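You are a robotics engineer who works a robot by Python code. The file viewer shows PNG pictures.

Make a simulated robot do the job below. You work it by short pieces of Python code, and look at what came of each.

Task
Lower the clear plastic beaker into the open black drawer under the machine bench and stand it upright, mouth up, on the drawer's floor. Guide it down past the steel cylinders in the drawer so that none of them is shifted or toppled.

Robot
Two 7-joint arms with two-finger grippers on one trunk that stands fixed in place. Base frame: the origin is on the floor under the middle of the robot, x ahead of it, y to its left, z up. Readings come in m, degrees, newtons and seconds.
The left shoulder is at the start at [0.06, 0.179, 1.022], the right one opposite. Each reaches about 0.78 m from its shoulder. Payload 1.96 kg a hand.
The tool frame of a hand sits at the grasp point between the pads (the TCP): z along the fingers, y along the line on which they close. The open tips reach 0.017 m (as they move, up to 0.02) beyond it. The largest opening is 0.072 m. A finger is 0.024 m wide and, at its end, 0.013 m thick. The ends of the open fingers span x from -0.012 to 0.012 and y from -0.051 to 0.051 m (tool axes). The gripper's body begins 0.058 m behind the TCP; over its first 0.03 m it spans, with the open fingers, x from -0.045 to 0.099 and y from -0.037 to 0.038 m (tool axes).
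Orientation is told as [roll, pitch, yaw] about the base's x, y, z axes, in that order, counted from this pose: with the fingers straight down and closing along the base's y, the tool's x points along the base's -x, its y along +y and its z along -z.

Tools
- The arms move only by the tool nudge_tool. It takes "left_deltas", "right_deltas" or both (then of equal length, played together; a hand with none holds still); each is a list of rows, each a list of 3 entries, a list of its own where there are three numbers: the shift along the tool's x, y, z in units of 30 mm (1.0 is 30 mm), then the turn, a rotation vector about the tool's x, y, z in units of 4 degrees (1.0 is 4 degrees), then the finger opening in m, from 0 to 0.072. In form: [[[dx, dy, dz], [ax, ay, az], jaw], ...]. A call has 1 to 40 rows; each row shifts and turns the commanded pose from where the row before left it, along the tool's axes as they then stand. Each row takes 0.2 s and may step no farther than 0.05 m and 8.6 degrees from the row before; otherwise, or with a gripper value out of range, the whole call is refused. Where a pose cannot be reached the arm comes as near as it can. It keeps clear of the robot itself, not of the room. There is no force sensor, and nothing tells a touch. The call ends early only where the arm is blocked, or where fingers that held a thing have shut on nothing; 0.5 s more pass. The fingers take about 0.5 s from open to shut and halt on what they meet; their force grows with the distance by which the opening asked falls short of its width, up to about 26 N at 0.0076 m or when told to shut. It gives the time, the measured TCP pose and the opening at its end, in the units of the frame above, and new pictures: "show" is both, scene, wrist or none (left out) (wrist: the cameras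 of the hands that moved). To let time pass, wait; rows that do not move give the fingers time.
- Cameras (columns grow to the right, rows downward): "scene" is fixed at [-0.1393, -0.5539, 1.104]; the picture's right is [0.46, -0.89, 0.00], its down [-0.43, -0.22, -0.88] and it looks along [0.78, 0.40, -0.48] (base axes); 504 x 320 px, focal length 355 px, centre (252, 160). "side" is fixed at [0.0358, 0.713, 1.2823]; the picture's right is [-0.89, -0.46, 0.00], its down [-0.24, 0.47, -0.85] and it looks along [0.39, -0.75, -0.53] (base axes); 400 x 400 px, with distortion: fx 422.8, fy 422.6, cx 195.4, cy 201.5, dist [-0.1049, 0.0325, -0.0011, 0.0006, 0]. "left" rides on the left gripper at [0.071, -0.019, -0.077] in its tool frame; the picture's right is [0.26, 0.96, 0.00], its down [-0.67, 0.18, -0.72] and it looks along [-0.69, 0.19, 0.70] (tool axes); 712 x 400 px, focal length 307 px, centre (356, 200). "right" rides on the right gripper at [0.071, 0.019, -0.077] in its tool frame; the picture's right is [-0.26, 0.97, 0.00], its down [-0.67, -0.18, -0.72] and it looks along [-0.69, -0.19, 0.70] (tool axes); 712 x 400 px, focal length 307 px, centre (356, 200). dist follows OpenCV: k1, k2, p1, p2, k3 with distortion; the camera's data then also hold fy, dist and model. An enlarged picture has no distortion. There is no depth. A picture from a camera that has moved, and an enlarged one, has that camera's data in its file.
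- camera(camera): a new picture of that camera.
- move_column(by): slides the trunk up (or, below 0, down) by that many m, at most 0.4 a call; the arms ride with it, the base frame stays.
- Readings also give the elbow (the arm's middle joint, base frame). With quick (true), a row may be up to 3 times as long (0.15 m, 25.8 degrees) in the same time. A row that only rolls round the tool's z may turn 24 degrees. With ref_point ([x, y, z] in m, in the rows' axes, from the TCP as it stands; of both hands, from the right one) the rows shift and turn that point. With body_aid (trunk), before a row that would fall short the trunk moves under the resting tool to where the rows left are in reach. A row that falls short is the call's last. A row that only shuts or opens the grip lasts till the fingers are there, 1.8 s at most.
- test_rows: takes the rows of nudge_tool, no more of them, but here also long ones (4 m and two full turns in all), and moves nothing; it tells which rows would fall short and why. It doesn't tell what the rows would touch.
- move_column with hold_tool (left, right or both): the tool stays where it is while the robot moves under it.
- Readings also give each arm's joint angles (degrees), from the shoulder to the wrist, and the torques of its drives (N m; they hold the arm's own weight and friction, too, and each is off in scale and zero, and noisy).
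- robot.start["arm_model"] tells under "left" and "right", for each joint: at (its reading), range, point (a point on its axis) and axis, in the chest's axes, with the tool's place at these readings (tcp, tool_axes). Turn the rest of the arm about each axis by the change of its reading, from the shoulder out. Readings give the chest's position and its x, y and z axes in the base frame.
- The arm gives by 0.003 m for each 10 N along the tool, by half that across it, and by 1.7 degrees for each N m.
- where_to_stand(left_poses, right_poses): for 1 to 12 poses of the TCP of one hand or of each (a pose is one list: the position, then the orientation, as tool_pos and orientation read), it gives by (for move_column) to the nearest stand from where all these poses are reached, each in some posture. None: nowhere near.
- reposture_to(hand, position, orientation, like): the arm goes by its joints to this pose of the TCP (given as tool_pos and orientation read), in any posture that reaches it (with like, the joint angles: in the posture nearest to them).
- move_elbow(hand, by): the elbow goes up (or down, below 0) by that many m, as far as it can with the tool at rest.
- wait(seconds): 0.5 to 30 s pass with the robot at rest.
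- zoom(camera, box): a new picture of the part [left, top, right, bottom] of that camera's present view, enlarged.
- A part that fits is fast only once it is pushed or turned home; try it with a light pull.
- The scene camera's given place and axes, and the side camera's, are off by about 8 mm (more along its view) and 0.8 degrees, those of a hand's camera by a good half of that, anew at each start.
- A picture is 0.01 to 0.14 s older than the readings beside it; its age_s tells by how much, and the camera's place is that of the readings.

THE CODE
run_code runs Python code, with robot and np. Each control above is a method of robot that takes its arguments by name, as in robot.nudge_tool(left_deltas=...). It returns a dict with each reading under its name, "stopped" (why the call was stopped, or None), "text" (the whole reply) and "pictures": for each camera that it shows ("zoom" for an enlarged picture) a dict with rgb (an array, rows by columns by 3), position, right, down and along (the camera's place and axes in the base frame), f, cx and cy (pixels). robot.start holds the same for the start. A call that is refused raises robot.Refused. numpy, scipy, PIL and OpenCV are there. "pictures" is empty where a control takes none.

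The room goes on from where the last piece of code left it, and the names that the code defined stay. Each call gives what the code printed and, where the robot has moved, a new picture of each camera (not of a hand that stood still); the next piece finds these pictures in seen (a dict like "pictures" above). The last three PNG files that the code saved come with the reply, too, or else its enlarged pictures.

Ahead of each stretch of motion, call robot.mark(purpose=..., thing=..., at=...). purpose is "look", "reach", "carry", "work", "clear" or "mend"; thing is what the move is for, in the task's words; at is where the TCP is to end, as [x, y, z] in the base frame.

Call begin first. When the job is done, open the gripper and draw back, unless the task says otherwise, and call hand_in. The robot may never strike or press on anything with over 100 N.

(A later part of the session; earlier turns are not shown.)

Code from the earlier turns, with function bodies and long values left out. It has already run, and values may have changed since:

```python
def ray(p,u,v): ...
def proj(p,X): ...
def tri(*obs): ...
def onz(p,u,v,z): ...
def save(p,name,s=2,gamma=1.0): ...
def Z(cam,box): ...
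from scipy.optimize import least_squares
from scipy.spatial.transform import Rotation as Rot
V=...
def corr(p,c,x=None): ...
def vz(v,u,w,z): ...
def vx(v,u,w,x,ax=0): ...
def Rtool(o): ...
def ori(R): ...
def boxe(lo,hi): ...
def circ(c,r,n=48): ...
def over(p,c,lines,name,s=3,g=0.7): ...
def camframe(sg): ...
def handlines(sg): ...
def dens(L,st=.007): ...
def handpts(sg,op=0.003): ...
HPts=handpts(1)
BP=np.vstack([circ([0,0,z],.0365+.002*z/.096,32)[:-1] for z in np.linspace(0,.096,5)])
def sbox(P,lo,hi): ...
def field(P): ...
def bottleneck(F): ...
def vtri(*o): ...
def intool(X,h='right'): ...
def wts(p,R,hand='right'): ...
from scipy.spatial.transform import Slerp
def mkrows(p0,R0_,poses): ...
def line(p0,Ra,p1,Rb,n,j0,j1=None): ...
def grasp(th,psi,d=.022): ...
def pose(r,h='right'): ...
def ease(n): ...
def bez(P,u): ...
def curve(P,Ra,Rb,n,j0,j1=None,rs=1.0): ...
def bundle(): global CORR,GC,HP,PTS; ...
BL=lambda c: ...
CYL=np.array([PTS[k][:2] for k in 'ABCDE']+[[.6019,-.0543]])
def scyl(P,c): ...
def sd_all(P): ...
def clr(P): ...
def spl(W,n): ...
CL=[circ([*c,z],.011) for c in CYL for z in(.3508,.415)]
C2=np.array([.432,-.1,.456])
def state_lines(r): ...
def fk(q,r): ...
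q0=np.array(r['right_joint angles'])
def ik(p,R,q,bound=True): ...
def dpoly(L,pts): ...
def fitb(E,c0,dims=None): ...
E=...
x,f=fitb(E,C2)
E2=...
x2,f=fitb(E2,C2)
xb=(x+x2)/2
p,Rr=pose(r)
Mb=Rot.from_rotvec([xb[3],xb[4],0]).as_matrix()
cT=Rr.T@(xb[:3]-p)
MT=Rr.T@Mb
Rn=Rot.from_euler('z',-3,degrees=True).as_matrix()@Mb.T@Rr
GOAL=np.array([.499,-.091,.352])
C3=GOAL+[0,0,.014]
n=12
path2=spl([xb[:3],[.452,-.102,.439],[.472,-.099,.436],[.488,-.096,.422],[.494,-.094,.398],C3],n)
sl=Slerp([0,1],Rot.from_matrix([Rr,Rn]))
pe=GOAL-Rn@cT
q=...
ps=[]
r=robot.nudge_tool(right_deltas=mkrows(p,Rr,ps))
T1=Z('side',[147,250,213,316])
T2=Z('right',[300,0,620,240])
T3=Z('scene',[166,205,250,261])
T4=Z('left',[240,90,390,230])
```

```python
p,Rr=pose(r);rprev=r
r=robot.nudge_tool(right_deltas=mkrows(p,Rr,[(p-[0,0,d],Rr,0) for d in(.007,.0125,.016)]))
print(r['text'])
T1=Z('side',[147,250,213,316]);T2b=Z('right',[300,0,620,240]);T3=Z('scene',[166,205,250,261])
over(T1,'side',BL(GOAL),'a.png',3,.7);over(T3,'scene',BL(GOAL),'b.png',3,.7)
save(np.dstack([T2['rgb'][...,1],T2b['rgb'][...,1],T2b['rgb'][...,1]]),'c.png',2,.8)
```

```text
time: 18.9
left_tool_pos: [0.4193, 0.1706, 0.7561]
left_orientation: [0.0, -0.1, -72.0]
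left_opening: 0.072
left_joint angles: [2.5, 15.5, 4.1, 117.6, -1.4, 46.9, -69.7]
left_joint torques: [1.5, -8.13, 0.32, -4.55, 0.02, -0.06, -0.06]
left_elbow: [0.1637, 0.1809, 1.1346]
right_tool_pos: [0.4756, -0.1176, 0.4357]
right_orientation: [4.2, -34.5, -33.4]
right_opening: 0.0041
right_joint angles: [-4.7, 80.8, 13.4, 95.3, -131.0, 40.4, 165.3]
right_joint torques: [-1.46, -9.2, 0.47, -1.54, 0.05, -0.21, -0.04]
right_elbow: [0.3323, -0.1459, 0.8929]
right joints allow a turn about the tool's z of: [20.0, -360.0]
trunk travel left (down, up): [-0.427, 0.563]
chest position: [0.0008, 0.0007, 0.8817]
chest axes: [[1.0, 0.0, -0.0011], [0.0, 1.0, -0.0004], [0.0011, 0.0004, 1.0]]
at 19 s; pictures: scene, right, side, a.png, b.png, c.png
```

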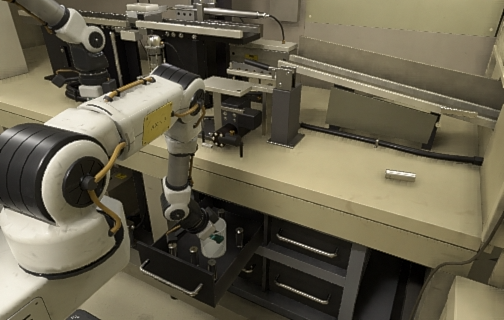

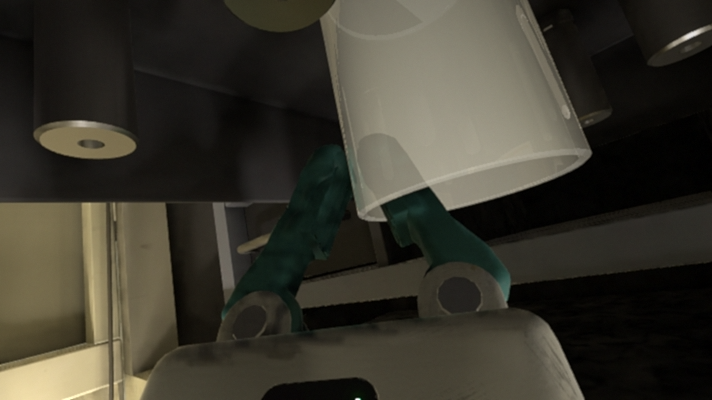

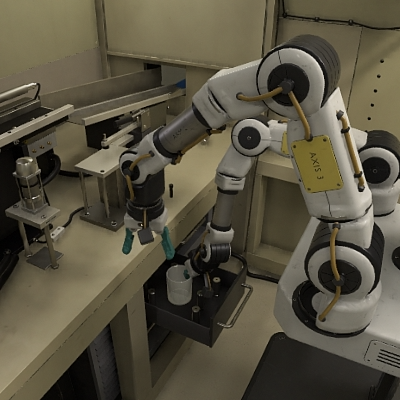

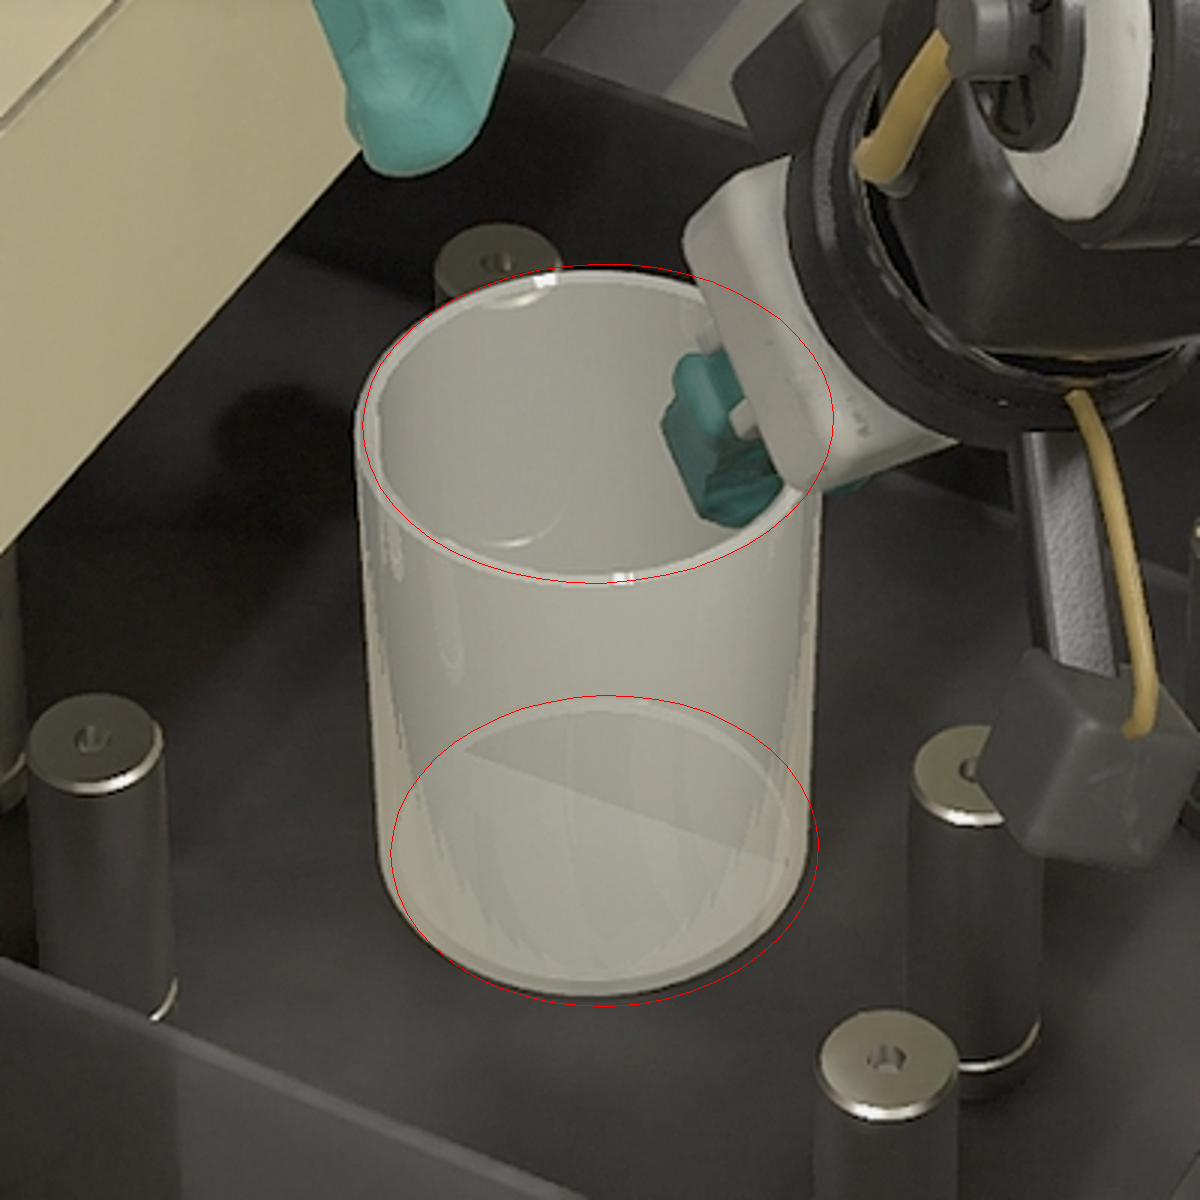

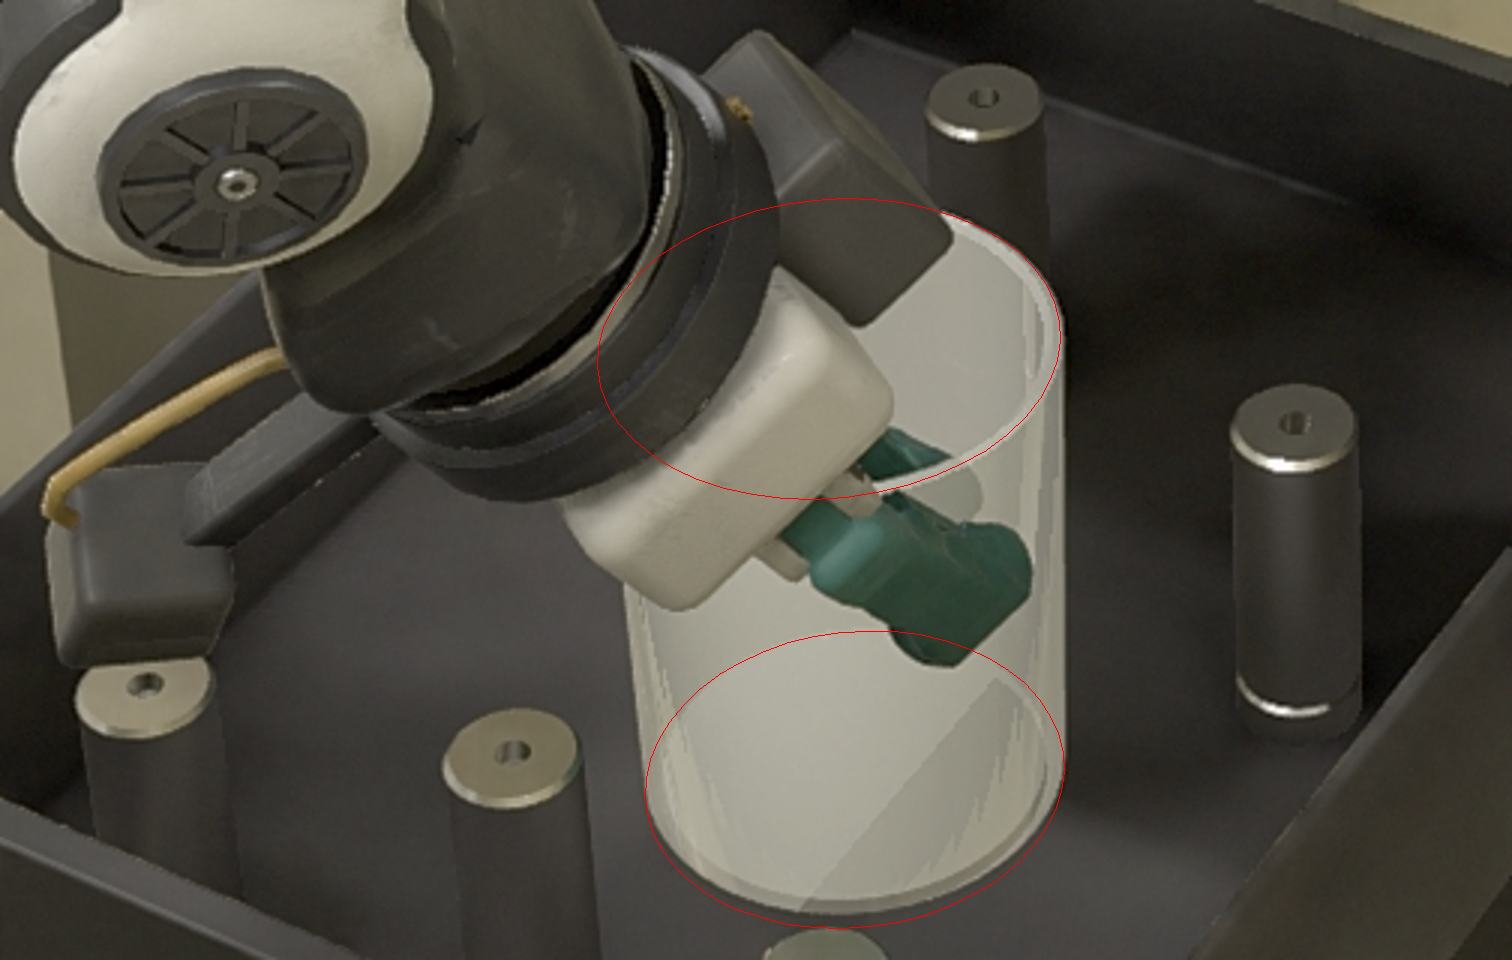

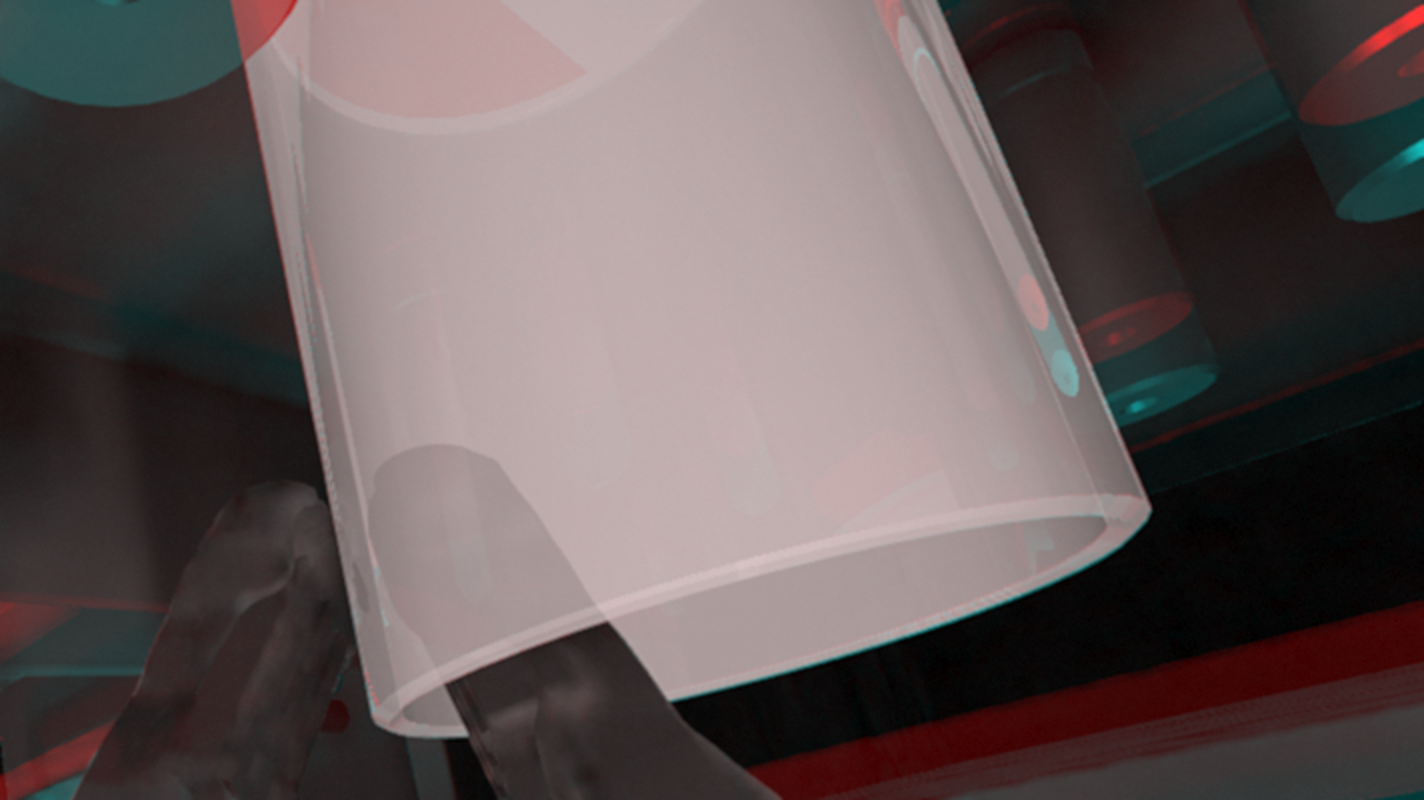

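```python
p,Rr=pose(r)
f2=Rr[:,2]*[1,1,0];f2/=np.linalg.norm(f2)
END=np.array([.425,-.105,.555])
W=spl([p,p-.008*f2+[0,0,.02],p-.02*f2+[0,0,.05],END],9)
HO=handpts(1,.052)
cs=[clr(w+HO@Rr.T) for w in [p]+list(W)];print(cs)
rows=mkrows(p,Rr,[(p,Rr,.05)]+[(w,Rr,.05) for w in W])
tt=robot.test_rows(right_deltas=rows)['text'];print(tt)
if 'every row' in tt and min(c[0][1] for c in cs)>.012:
    robot.mark(purpose='clear',thing='clear plastic beaker',at=[float(v) for v in END])
    r=robot.nudge_tool(right_deltas=rows);print(r['text'])
    Q1=Z('scene',[130,195,280,310]);Q2=Z('side',[135,240,265,355]);Q3=Z('left',[220,70,390,210])
    over(Q1,'scene',CL,'a.png',3,.6);over(Q2,'side',CL,'b.png',3,.6);over(Q3,'left',BL(GOAL+[.002,0,.002]),'c.png',2,.6)
```

```text
[[('front', 0.027), ('C', 0.031)], [('front', 0.024), ('bench', 0.031)], [('front', 0.022), ('bench', 0.028)], [('bench', 0.025), ('front', 0.028)], [('bench', 0.031), ('front', 0.041)], [('bench', 0.037), ('front', 0.057)], [('bench', 0.034), ('front', 0.071)], [('bench', 0.033), ('front', 0.085)], [('bench', 0.032), ('front', 0.09)], [('bench', 0.035), ('front', 0.093)]]
every row is in reach
time: 22.4
left_tool_pos: [0.4195, 0.1699, 0.7548]
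left_orientation: [0.0, -0.1, -72.0]
left_opening: 0.072
left_joint angles: [2.5, 15.7, 4.1, 117.6, -1.4, 46.7, -69.6]
left_joint torques: [1.54, -8.72, 0.05, -4.18, 0.06, -0.01, -0.04]
left_elbow: [0.1661, 0.1789, 1.1329]
right_tool_pos: [0.4257, -0.1071, 0.5509]
right_orientation: [4.2, -34.2, -33.2]
right_opening: 0.0491
right_joint angles: [-3.7, 55.6, 18.4, 123.1, -125.3, 43.9, 167.1]
right_joint torques: [-1.21, -9.91, 0.49, -2.1, -0.03, 0.51, -0.04]
right_elbow: [0.2996, -0.15, 1.0073]
right joints allow a turn about the tool's z of: [10.0, -360.0]
trunk travel left (down, up): [-0.427, 0.563]
chest position: [0.003, -0.0005, 0.8815]
chest axes: [[1.0, 0.0, -0.0018], [0.0, 1.0, -0.0003], [0.0018, 0.0003, 1.0]]
at 22 s; pictures: scene, right, side, a.png, b.png, c.png
```

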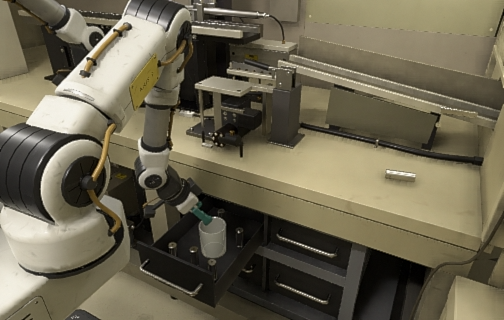

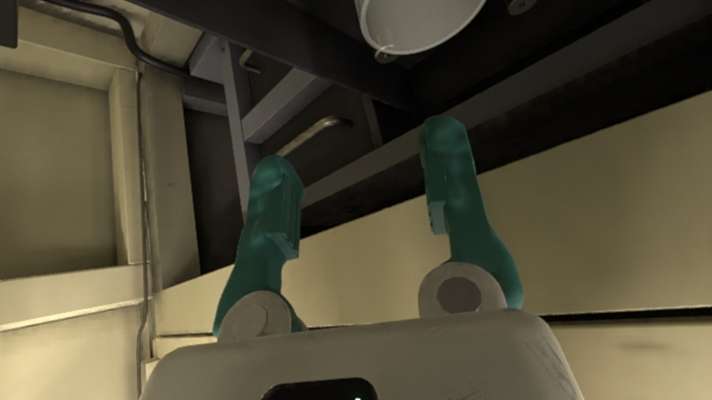

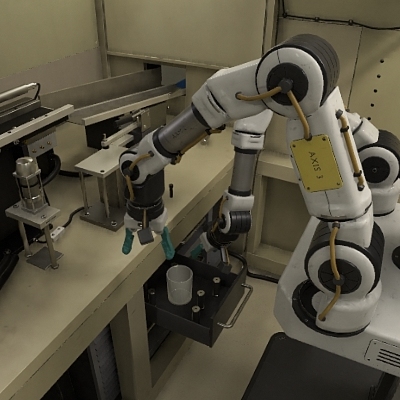

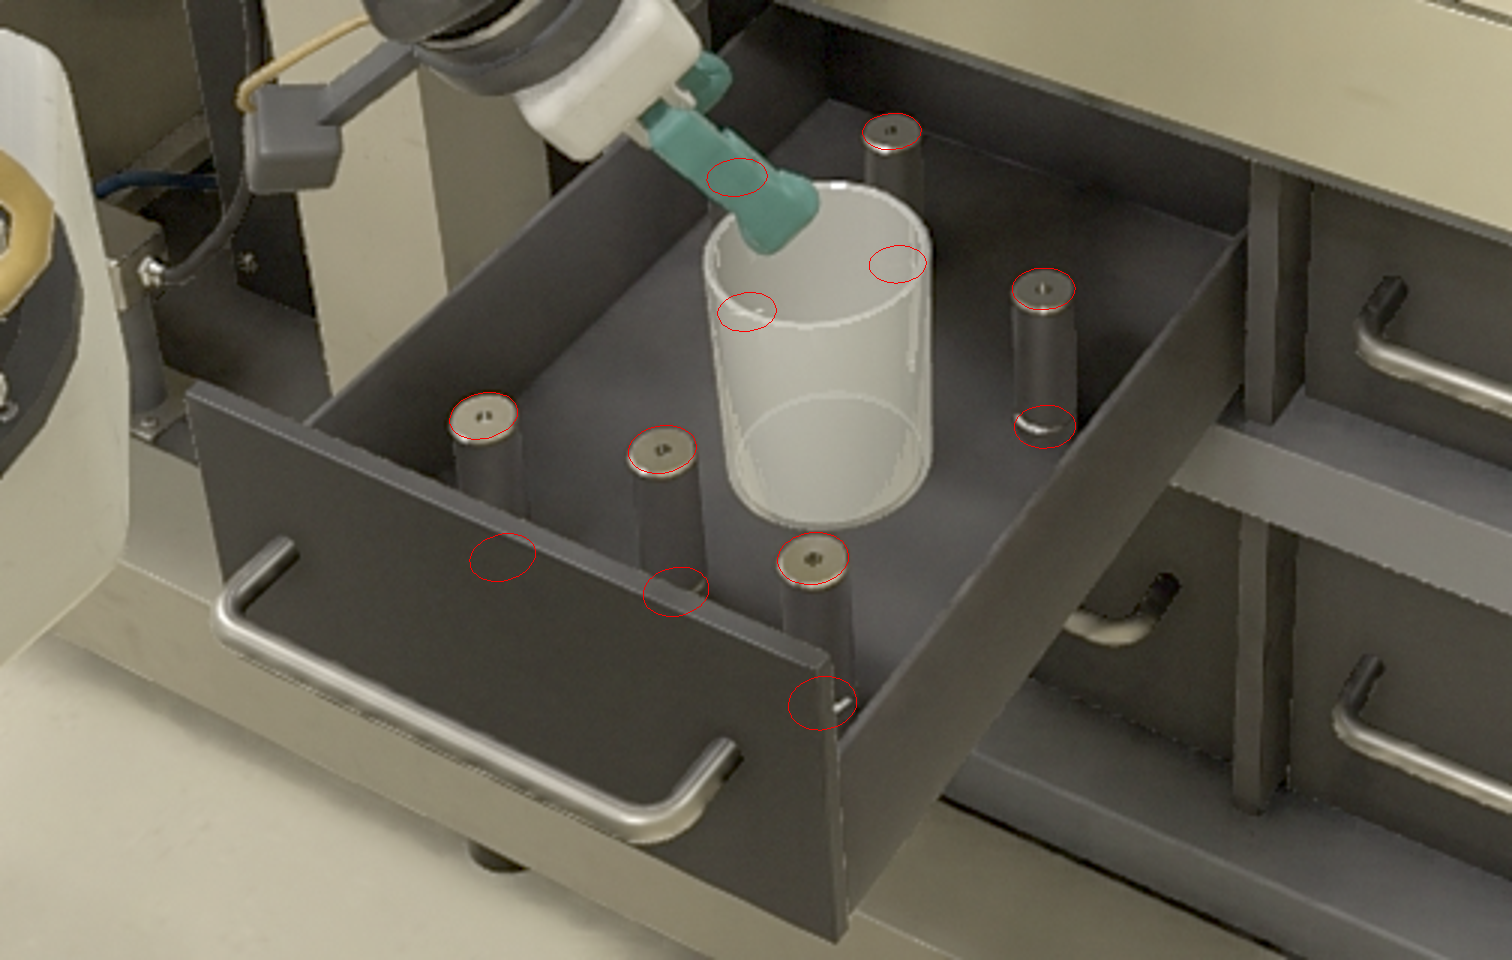

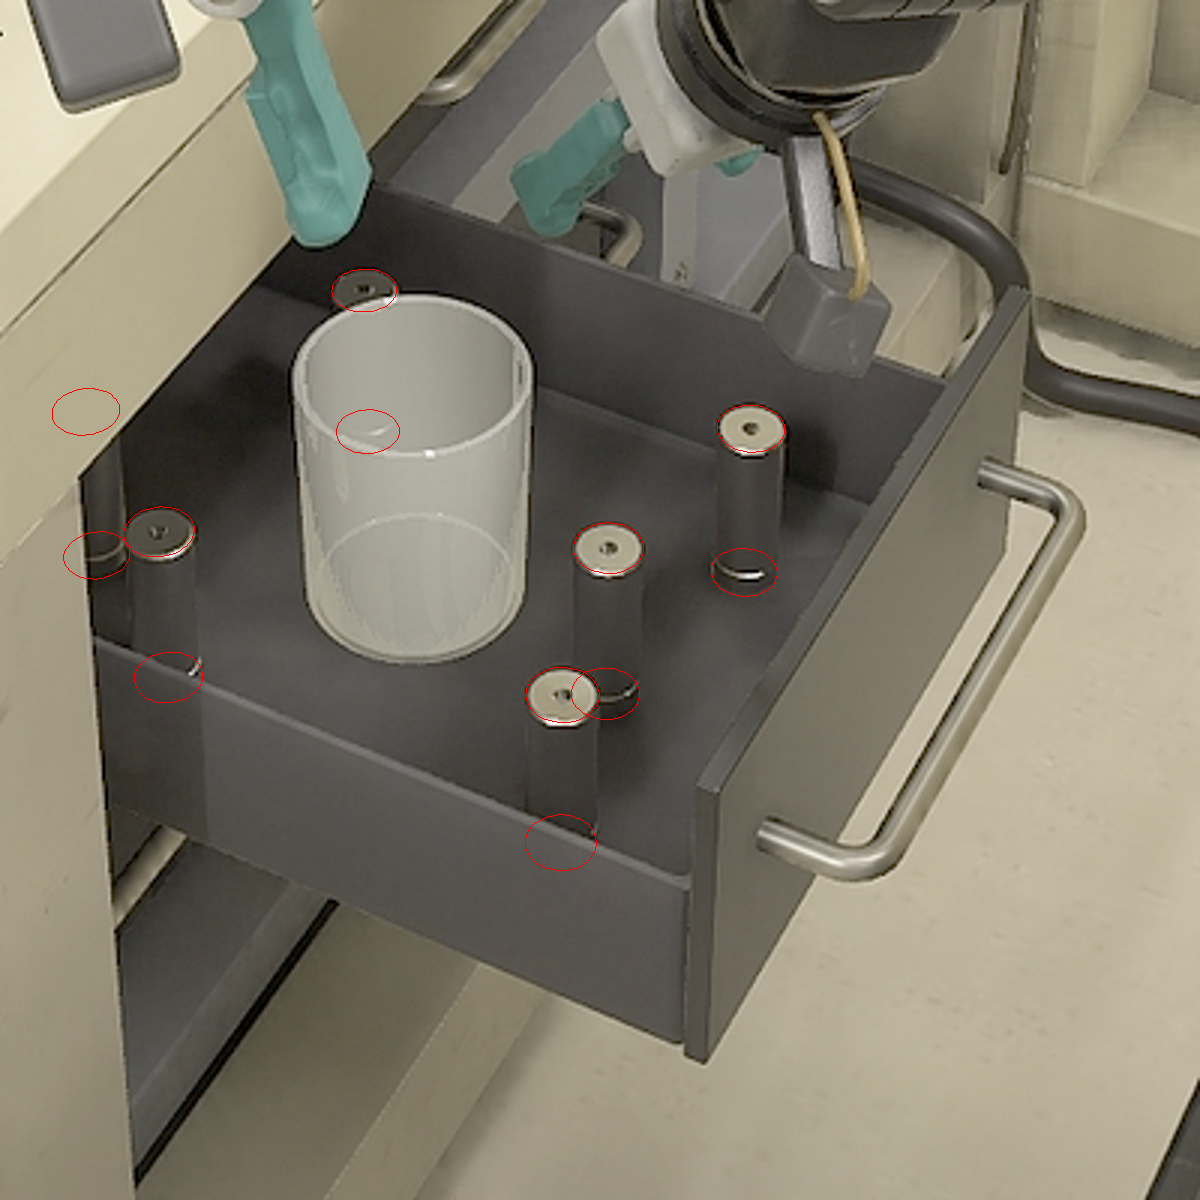

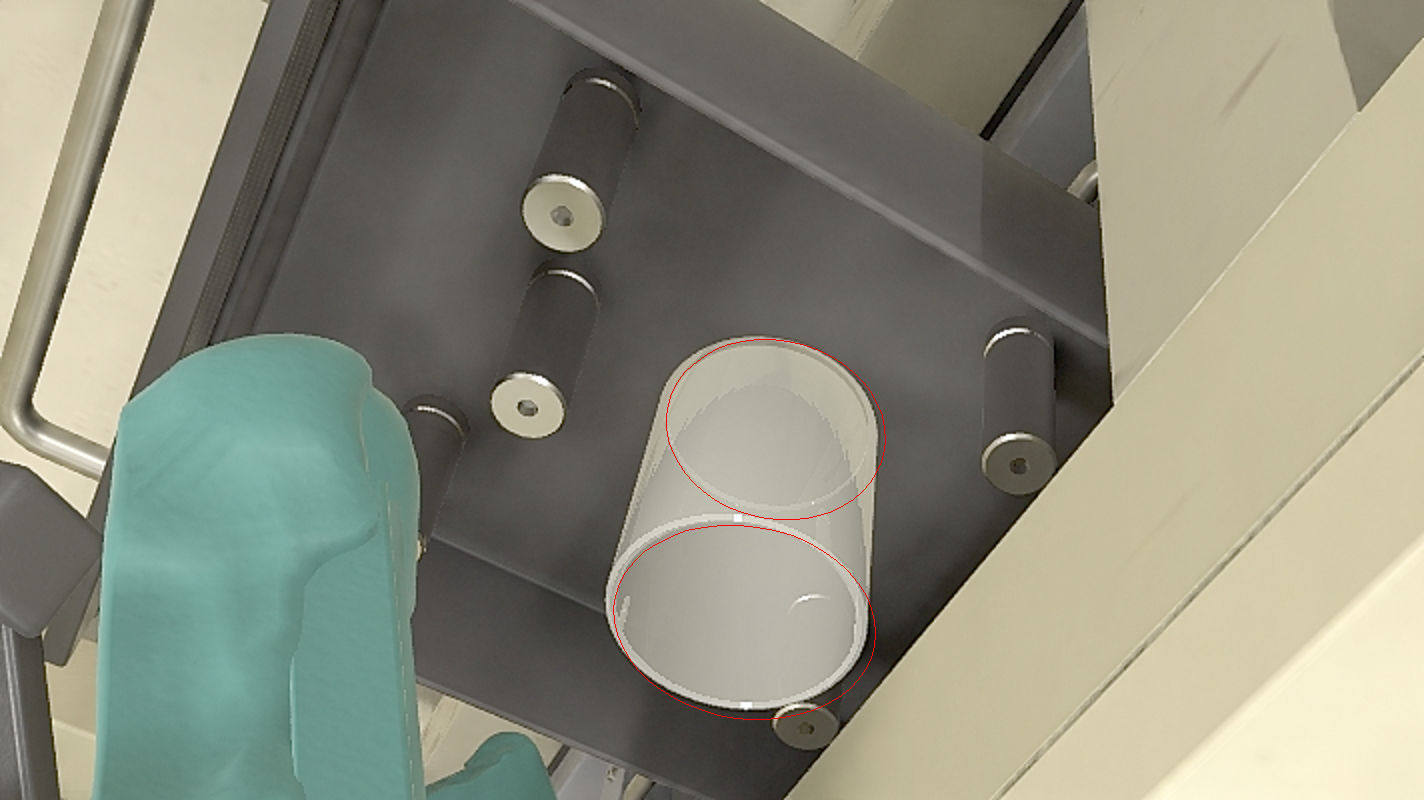

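Request:
hand_in()

```text
Handed in.
```

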